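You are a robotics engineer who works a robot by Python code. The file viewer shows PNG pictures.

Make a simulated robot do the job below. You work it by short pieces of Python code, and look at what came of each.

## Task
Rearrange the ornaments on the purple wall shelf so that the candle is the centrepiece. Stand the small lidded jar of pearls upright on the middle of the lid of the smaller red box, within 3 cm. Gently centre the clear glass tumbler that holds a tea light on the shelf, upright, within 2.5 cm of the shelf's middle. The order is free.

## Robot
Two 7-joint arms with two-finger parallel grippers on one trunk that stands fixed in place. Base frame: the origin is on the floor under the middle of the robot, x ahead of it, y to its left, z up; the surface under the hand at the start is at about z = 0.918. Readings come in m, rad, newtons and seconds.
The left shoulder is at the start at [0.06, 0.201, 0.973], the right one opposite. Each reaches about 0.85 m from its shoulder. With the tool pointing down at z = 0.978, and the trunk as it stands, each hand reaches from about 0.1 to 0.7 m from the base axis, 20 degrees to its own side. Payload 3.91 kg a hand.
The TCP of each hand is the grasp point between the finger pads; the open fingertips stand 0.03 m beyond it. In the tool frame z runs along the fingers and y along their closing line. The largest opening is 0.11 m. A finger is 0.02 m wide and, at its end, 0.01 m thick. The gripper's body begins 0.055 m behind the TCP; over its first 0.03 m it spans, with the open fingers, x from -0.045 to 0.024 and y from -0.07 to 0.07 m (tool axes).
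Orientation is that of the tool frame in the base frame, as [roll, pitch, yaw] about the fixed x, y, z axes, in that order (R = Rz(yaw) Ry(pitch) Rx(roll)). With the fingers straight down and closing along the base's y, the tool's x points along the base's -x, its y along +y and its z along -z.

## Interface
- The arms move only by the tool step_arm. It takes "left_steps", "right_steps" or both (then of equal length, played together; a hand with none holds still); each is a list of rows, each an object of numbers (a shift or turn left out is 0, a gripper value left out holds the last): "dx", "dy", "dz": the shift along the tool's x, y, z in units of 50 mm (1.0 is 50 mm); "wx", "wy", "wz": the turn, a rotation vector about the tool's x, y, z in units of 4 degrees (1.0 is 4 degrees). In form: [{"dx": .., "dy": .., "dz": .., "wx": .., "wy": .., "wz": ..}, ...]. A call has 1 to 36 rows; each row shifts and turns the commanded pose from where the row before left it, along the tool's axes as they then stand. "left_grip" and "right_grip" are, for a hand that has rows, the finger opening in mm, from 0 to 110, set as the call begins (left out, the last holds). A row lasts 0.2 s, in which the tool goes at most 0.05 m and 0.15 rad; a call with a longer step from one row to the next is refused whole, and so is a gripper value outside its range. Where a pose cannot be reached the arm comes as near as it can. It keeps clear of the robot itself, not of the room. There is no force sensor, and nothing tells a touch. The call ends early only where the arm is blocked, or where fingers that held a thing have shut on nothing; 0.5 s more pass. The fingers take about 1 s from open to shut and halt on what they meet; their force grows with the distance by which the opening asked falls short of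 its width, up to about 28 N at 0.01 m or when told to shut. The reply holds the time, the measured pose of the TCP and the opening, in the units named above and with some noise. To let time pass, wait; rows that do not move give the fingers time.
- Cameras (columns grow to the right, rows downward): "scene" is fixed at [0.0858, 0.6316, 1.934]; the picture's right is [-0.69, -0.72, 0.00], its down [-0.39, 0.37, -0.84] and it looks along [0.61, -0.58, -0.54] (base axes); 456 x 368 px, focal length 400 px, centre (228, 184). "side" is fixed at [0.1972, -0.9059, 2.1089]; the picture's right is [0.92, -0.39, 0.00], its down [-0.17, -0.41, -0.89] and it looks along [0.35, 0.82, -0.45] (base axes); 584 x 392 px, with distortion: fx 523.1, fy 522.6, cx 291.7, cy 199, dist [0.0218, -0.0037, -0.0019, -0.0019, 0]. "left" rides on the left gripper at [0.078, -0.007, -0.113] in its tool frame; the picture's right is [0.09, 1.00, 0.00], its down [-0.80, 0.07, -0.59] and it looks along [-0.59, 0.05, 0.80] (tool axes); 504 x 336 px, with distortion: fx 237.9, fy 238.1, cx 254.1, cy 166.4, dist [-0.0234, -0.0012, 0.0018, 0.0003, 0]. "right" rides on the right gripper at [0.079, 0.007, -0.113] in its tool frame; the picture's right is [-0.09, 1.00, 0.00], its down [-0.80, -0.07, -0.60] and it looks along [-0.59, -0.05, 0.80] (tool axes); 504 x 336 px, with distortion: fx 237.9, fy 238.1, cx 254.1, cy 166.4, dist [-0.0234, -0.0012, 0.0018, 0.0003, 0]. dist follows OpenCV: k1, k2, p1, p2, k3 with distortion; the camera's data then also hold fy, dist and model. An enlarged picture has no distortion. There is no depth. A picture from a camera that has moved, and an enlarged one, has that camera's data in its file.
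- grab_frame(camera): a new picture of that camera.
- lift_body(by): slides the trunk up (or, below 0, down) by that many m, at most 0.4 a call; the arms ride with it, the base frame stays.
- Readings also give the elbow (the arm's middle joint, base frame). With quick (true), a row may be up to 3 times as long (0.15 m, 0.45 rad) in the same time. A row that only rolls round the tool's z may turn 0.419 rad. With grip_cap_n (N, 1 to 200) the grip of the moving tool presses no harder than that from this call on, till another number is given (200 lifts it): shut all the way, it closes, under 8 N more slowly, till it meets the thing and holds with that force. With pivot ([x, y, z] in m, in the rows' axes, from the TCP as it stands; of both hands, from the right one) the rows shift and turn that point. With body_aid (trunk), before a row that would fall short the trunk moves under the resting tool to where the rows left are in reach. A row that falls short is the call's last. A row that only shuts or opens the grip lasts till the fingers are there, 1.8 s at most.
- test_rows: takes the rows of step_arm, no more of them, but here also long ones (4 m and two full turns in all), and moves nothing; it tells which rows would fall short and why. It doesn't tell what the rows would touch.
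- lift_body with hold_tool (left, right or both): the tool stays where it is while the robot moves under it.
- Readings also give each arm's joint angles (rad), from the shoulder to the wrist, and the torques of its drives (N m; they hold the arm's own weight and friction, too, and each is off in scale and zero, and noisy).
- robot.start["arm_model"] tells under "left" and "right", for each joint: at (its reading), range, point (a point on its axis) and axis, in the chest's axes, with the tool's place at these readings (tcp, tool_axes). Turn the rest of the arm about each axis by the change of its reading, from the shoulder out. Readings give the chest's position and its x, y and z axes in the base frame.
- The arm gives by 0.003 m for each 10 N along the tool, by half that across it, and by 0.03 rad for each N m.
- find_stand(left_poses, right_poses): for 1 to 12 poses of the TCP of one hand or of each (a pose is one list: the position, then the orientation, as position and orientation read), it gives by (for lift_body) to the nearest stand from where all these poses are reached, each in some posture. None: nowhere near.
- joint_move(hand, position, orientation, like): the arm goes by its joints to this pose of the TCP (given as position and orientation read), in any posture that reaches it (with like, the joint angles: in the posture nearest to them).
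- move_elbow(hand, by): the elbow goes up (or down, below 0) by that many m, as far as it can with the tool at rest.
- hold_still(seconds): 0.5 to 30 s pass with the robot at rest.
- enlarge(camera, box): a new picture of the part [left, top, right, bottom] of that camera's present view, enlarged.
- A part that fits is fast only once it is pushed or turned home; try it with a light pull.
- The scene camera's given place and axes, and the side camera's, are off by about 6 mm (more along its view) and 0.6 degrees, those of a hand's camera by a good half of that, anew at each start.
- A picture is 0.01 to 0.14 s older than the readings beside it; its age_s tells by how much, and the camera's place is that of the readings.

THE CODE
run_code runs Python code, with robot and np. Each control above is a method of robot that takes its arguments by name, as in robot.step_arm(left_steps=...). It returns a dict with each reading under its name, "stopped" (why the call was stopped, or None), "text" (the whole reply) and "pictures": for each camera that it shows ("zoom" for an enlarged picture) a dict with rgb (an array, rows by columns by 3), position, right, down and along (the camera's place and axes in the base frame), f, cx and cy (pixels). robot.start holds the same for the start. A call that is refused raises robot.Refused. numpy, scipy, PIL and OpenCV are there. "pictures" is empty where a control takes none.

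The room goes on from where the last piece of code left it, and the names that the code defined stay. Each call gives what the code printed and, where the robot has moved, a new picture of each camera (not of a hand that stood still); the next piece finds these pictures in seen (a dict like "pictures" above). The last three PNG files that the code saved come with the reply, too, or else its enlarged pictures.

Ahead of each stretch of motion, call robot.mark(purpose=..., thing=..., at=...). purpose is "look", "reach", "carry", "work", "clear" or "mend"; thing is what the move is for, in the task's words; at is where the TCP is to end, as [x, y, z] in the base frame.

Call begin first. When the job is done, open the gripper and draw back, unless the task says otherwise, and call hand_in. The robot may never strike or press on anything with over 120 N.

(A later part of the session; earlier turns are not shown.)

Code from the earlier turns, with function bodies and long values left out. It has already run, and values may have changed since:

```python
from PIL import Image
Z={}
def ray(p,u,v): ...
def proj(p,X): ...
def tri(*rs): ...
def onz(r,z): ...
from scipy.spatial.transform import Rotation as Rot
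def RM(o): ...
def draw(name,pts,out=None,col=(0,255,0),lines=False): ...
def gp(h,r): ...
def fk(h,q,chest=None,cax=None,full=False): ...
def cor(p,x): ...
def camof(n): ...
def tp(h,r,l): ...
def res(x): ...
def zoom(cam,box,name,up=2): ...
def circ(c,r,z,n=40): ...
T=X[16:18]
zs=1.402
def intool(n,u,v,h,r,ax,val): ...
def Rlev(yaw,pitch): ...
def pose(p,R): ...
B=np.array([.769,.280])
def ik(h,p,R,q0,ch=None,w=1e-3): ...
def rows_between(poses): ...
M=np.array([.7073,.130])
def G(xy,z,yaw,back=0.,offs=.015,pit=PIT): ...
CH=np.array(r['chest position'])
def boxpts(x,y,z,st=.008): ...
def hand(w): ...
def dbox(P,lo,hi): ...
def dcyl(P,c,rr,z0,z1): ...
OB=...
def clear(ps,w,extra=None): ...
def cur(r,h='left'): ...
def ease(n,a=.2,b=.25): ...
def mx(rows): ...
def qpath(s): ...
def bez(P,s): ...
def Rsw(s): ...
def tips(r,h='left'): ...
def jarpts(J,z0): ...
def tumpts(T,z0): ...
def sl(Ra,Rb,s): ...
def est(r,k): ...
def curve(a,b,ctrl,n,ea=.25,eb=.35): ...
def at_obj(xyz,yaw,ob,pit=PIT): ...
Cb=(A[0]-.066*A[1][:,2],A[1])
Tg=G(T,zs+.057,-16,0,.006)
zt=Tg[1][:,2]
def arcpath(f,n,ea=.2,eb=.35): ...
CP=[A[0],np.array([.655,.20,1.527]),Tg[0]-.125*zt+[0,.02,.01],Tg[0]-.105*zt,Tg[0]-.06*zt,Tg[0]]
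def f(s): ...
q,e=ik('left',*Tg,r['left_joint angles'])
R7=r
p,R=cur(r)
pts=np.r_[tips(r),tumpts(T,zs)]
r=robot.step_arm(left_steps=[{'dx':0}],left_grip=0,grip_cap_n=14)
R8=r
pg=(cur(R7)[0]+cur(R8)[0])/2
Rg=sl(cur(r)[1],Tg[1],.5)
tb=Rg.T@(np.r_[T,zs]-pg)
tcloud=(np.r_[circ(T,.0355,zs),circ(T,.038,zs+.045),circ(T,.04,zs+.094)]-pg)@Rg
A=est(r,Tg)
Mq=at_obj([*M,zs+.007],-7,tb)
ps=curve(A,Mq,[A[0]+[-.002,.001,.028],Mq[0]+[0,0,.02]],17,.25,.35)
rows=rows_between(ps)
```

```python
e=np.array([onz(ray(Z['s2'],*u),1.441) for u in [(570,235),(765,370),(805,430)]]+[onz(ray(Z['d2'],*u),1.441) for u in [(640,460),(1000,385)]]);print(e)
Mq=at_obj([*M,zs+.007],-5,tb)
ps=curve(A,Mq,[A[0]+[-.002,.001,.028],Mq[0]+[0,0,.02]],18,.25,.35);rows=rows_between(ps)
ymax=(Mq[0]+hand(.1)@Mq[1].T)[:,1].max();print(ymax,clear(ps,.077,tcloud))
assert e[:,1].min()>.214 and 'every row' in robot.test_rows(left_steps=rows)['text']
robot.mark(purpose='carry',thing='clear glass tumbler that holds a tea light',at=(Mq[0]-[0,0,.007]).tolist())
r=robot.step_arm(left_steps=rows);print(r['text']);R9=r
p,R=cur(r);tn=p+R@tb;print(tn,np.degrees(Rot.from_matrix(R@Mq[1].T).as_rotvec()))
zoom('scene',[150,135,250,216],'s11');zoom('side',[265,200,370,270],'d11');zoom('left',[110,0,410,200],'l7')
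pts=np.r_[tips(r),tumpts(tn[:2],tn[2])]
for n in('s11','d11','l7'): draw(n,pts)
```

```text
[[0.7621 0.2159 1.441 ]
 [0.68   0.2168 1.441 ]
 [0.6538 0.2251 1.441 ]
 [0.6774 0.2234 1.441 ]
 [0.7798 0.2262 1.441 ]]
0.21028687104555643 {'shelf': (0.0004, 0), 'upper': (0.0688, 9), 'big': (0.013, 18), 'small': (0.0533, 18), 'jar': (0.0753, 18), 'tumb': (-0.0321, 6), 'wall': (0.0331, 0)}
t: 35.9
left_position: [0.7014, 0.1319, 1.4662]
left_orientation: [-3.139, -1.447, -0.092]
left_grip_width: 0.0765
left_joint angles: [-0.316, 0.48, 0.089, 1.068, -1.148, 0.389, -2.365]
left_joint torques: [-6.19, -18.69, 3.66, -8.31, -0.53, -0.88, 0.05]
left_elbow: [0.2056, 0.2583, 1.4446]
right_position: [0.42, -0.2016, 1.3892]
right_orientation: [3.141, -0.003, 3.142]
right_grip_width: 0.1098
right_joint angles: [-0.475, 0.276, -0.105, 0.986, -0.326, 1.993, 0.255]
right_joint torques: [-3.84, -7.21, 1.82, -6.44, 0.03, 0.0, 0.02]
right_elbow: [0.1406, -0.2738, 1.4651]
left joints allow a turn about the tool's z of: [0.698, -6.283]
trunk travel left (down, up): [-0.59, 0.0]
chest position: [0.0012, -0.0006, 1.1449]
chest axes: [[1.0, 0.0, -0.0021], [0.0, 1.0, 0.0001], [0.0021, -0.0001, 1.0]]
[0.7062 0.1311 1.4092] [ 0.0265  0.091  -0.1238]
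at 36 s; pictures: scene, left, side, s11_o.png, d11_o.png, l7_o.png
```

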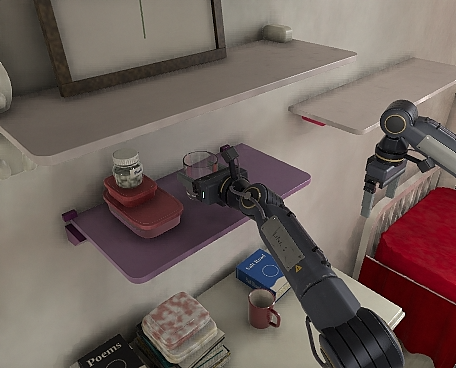

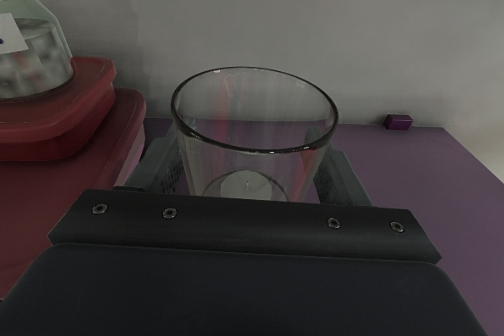

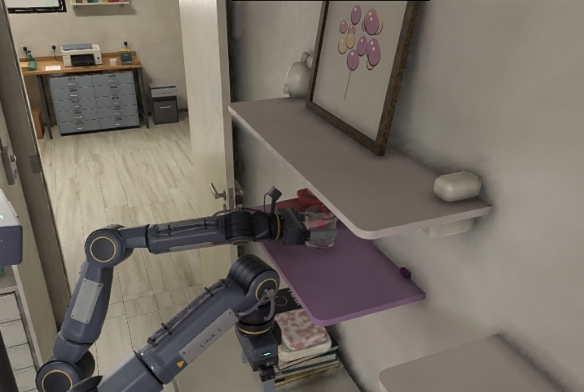

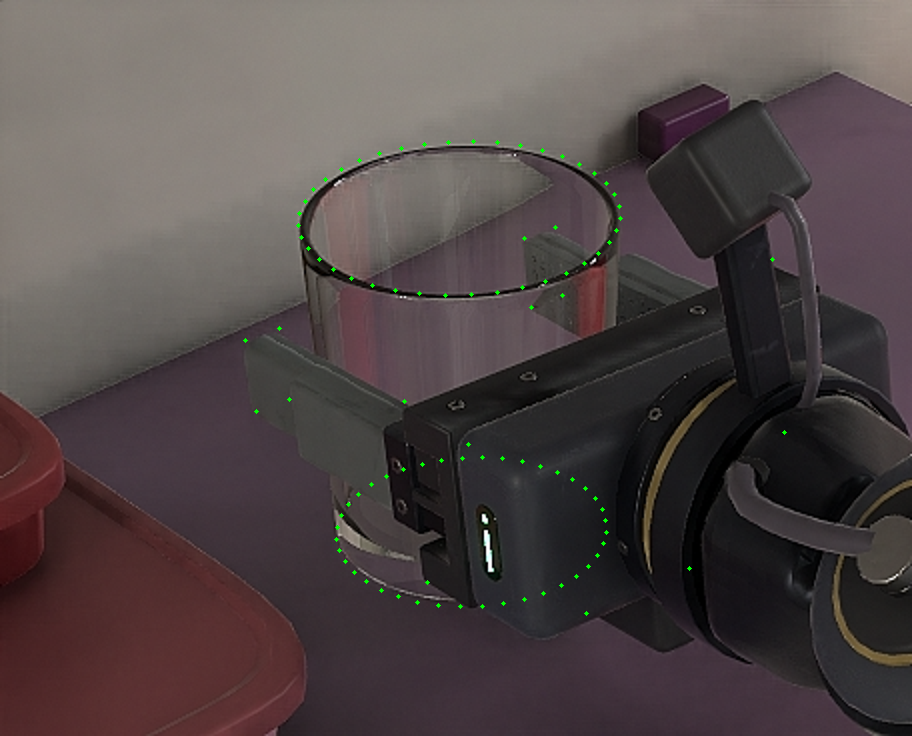

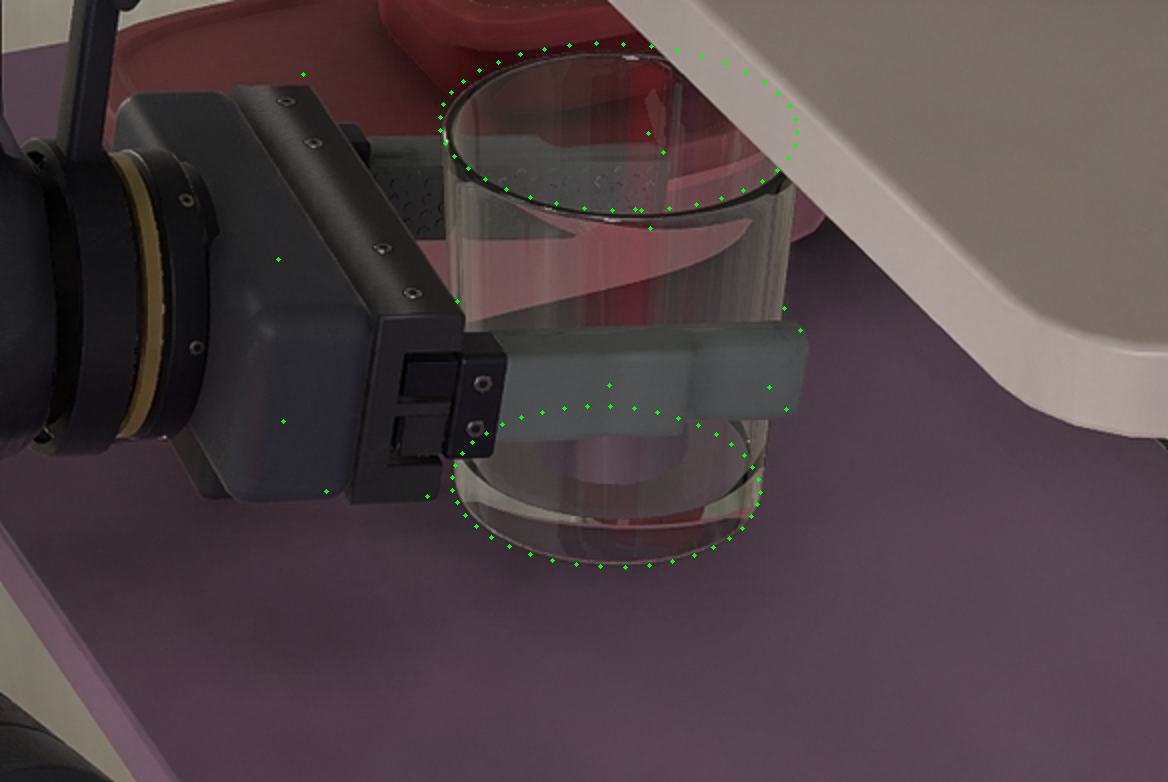

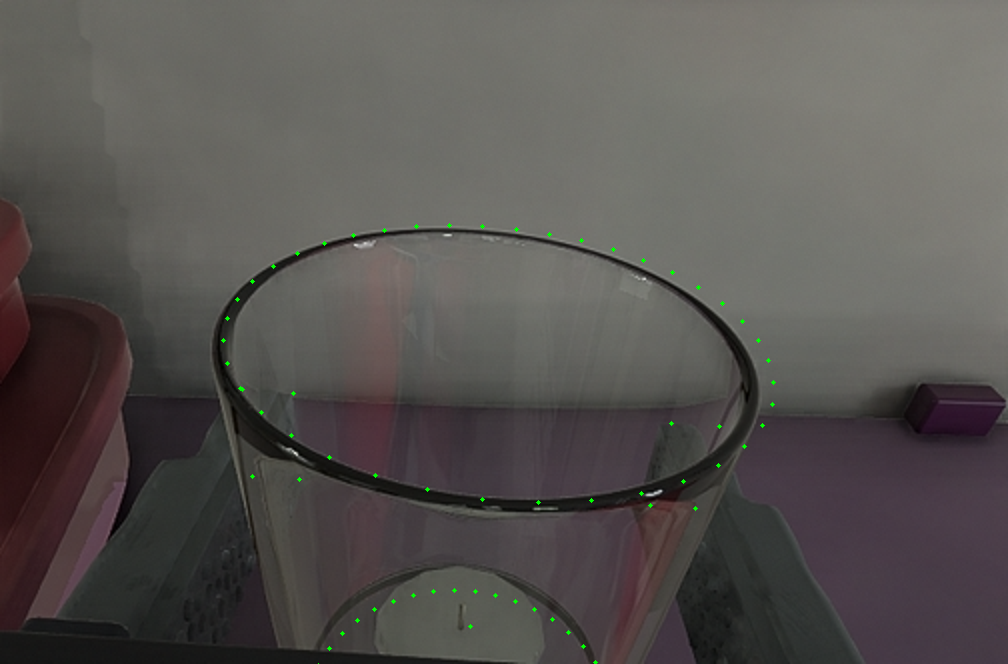

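```python
A=est(r,Mq);Md=(A[0]+[0,0,-.0075],A[1])
r=robot.step_arm(left_steps=rows_between(curve(A,Md,[],7,.15,.6)));print(r['text']);R10=r
p,R=cur(r);tn=p+R@tb;print(tn,Md[0],np.degrees(Rot.from_matrix(R@Mq[1].T).as_rotvec()))
zoom('scene',[150,135,250,216],'s11');zoom('side',[265,200,370,270],'d11');zoom('left',[110,0,410,200],'l7')
pts=np.r_[tumpts(M,zs)]
for n in('s11','d11','l7'): draw(n,pts)
```

```text
t: 37.6
left_position: [0.7018, 0.1307, 1.4585]
left_orientation: [3.131, -1.446, -0.082]
left_grip_width: 0.0765
left_joint angles: [-0.325, 0.478, 0.065, 1.091, -1.176, 0.368, -2.321]
left_joint torques: [-5.25, -16.02, 2.48, -7.05, -0.55, -0.54, 0.12]
left_elbow: [0.208, 0.2562, 1.4449]
right_position: [0.4196, -0.2017, 1.3892]
right_orientation: [3.141, -0.003, 3.142]
right_grip_width: 0.1098
right_joint angles: [-0.475, 0.276, -0.105, 0.986, -0.326, 1.991, 0.255]
right_joint torques: [-3.8, -6.65, 1.56, -6.89, 0.03, -0.01, 0.01]
right_elbow: [0.1406, -0.2738, 1.4651]
left joints allow a turn about the tool's z of: [0.698, -6.283]
trunk travel left (down, up): [-0.59, 0.0]
chest position: [0.0008, -0.0007, 1.145]
chest axes: [[1.0, 0.0, -0.0017], [0.0, 1.0, 0.0002], [0.0017, -0.0002, 1.0]]
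[0.7065 0.1298 1.4015] [0.7019 0.1313 1.4586] [-0.0618  0.1561 -0.3005]
at 38 s; pictures: scene, left, side, s11_o.png, d11_o.png, l7_o.png
```

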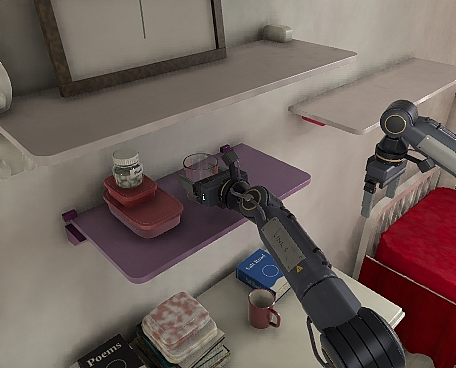

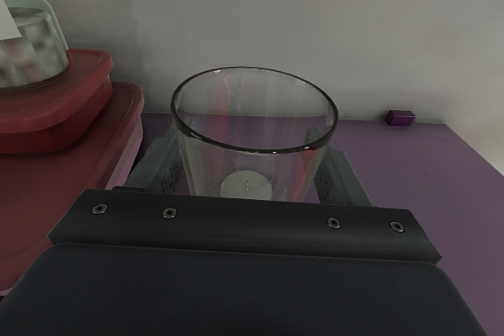

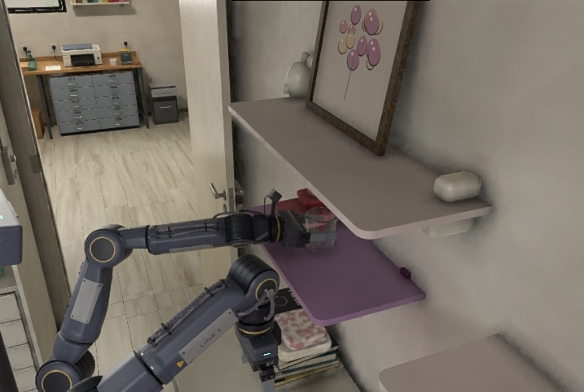

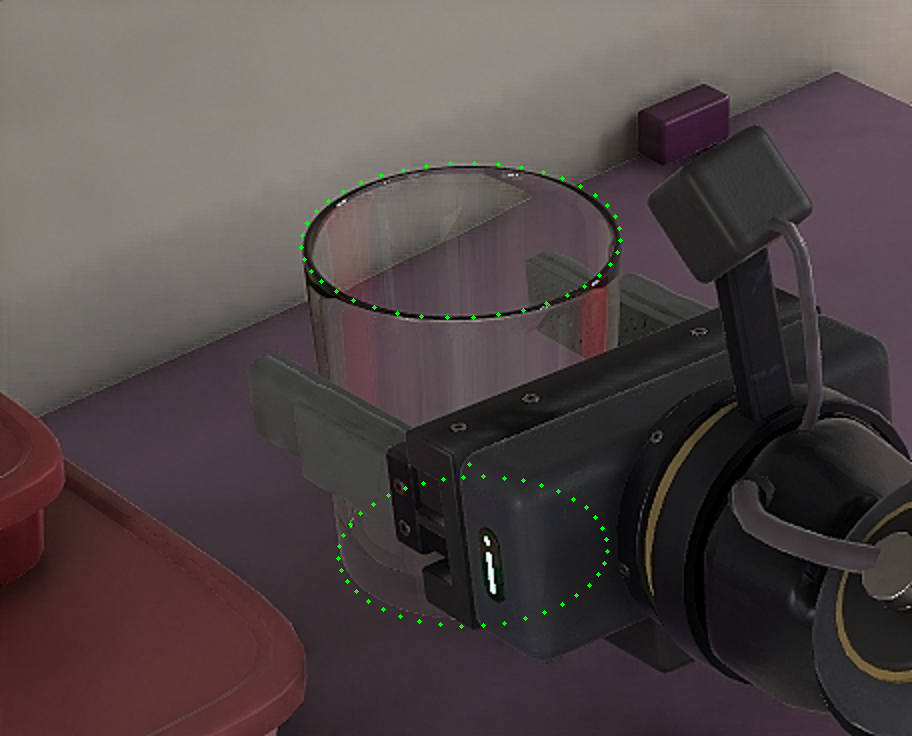

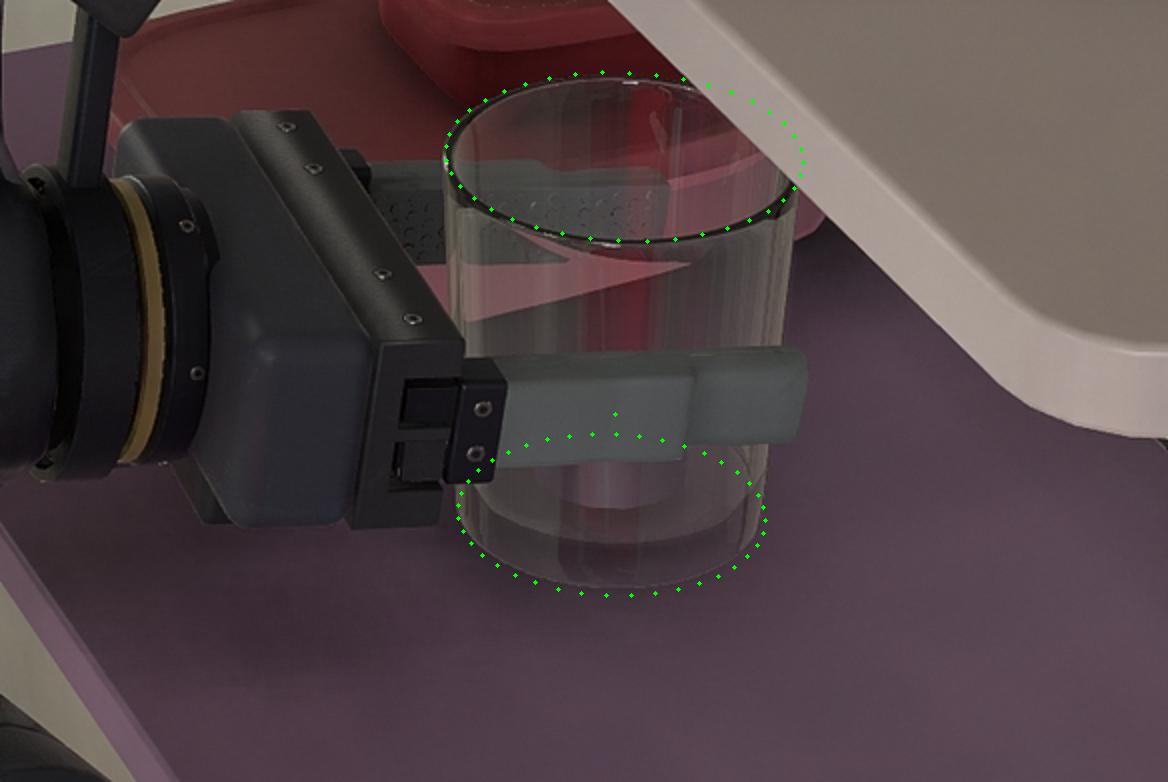

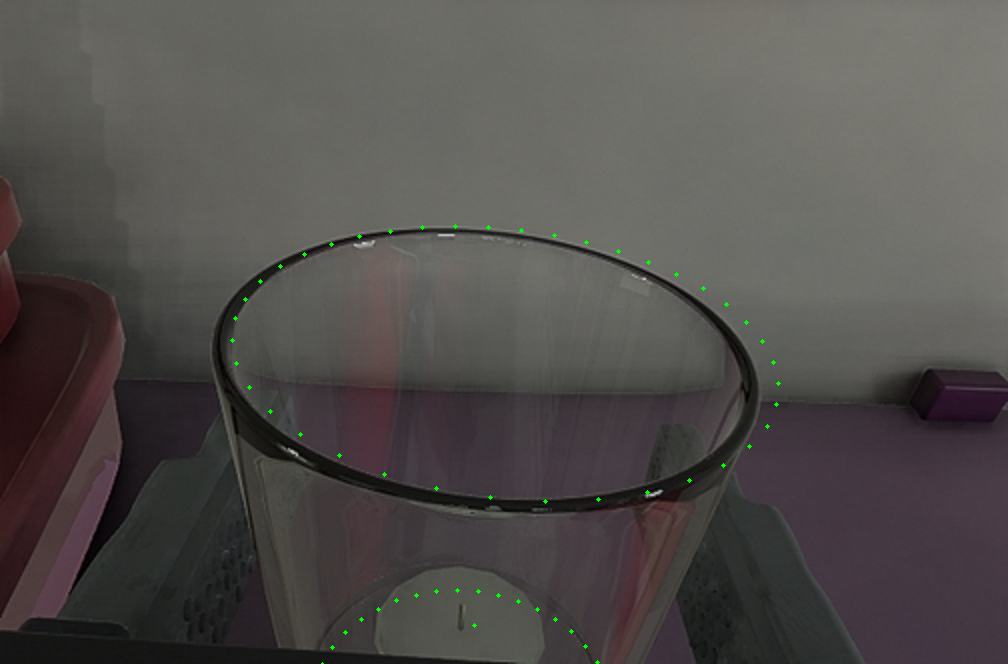

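```python
A=est(r,Md);E=(A[0]-.165*A[1][:,2],A[1])
ps=curve(A,E,[],12,.35,.3);print(clear(ps,.1));rows=rows_between(ps)
assert 'every row' in robot.test_rows(left_steps=rows)['text']
robot.mark(purpose='clear',thing='clear glass tumbler that holds a tea light',at=E[0].tolist())
r=robot.step_arm(left_steps=[{'dx':0}],left_grip=102);print(r['left_grip_width'],r['stopped'],cur(r)[0])
assert r['left_grip_width']>.098
r=robot.step_arm(left_steps=rows);print(r['text'])
zoom('scene',[90,125,240,246],'s12');zoom('side',[265,185,385,266],'d12');zoom('scene',[95,160,195,241],'s2b')
pts=np.r_[tumpts(M,zs),jarpts(B,1.474)]
Image.blend(Image.open('s2.png'),Image.open('s2b.png'),.5).save('cmp.png')
for n in('s12','d12'): draw(n,pts)
```

```text
{'shelf': (0.0197, 0), 'upper': (0.091, 1), 'big': (0.0117, 0), 'small': (0.0416, 1), 'jar': (0.0648, 0), 'tumb': (0.0461, 0), 'wall': (0.1027, 0)}
0.1015 None [0.7022 0.1312 1.4582]
t: 41.1
left_position: [0.5401, 0.1457, 1.4777]
left_orientation: [3.128, -1.446, -0.068]
left_grip_width: 0.1015
left_joint angles: [-0.497, 0.019, 0.031, 1.6, -1.36, 0.501, -2.086]
left_joint torques: [-2.98, -5.89, 3.12, -7.25, -0.51, -0.4, 0.02]
left_elbow: [0.0666, 0.3153, 1.465]
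right_position: [0.4199, -0.2018, 1.3865]
right_orientation: [3.141, -0.003, 3.142]
right_grip_width: 0.1098
right_joint angles: [-0.473, 0.279, -0.105, 0.983, -0.325, 1.993, 0.253]
right_joint torques: [-4.1, -7.07, 1.74, -6.42, 0.03, -0.03, 0.02]
right_elbow: [0.142, -0.2741, 1.4621]
left joints allow a turn about the tool's z of: [0.873, -5.061]
trunk travel left (down, up): [-0.59, 0.0]
chest position: [0.0026, 0.0005, 1.1455]
chest axes: [[1.0, 0.0, -0.0014], [0.0, 1.0, 0.0], [0.0014, 0.0, 1.0]]
at 41 s; pictures: scene, left, side, cmp.png, s12_o.png, d12_o.png
```

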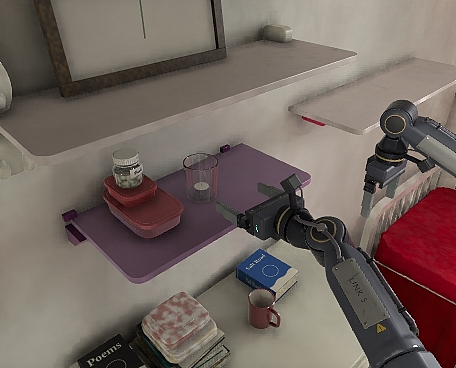

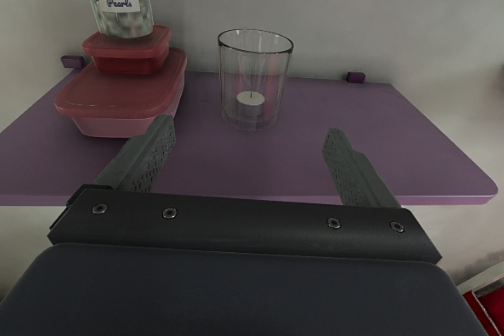

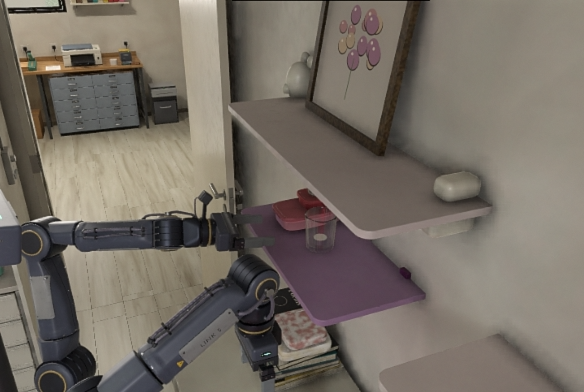

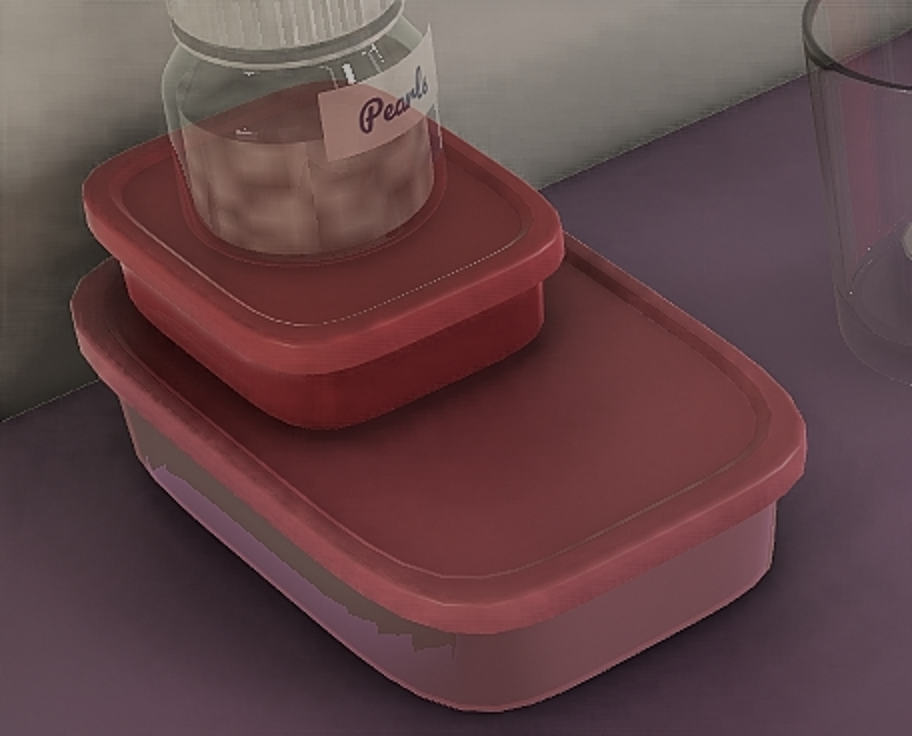

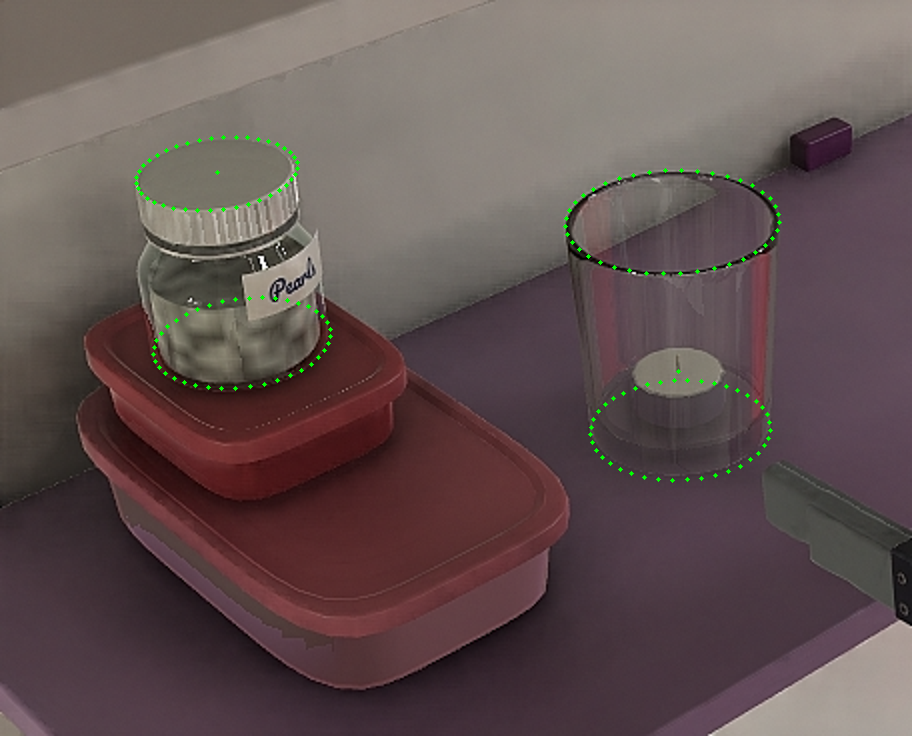

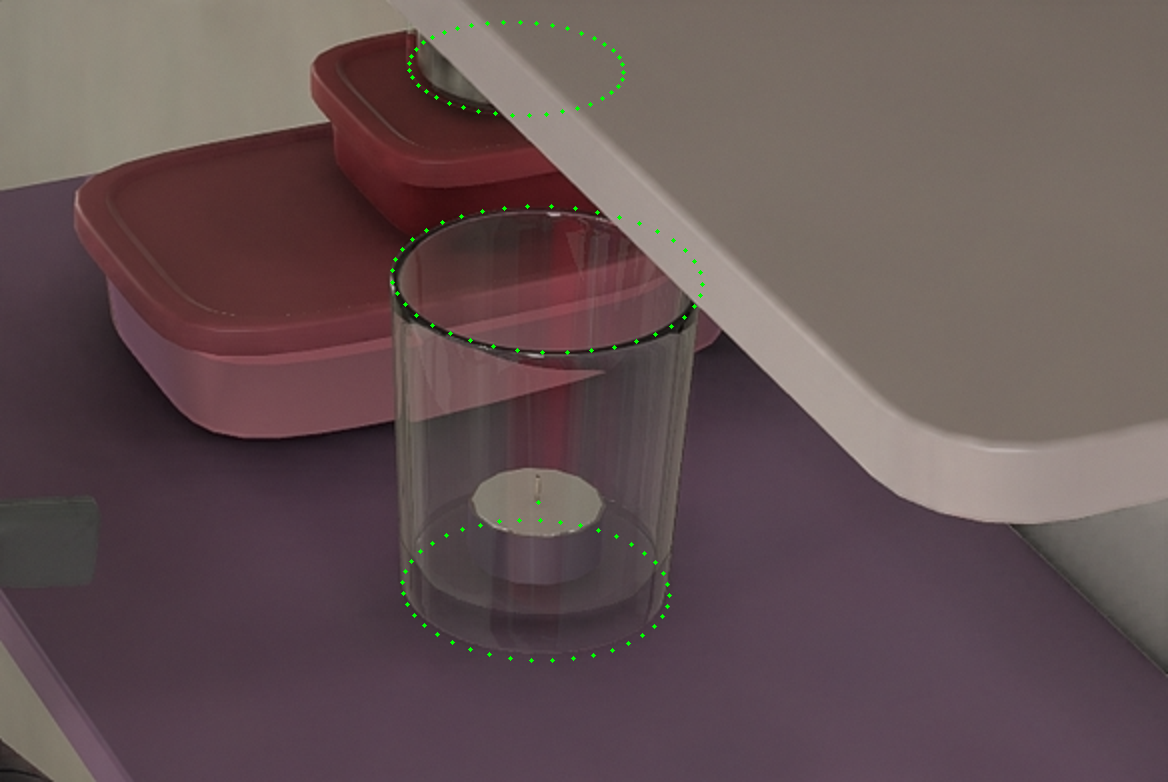

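Request:
hand_in()

```text
Handed in.
```

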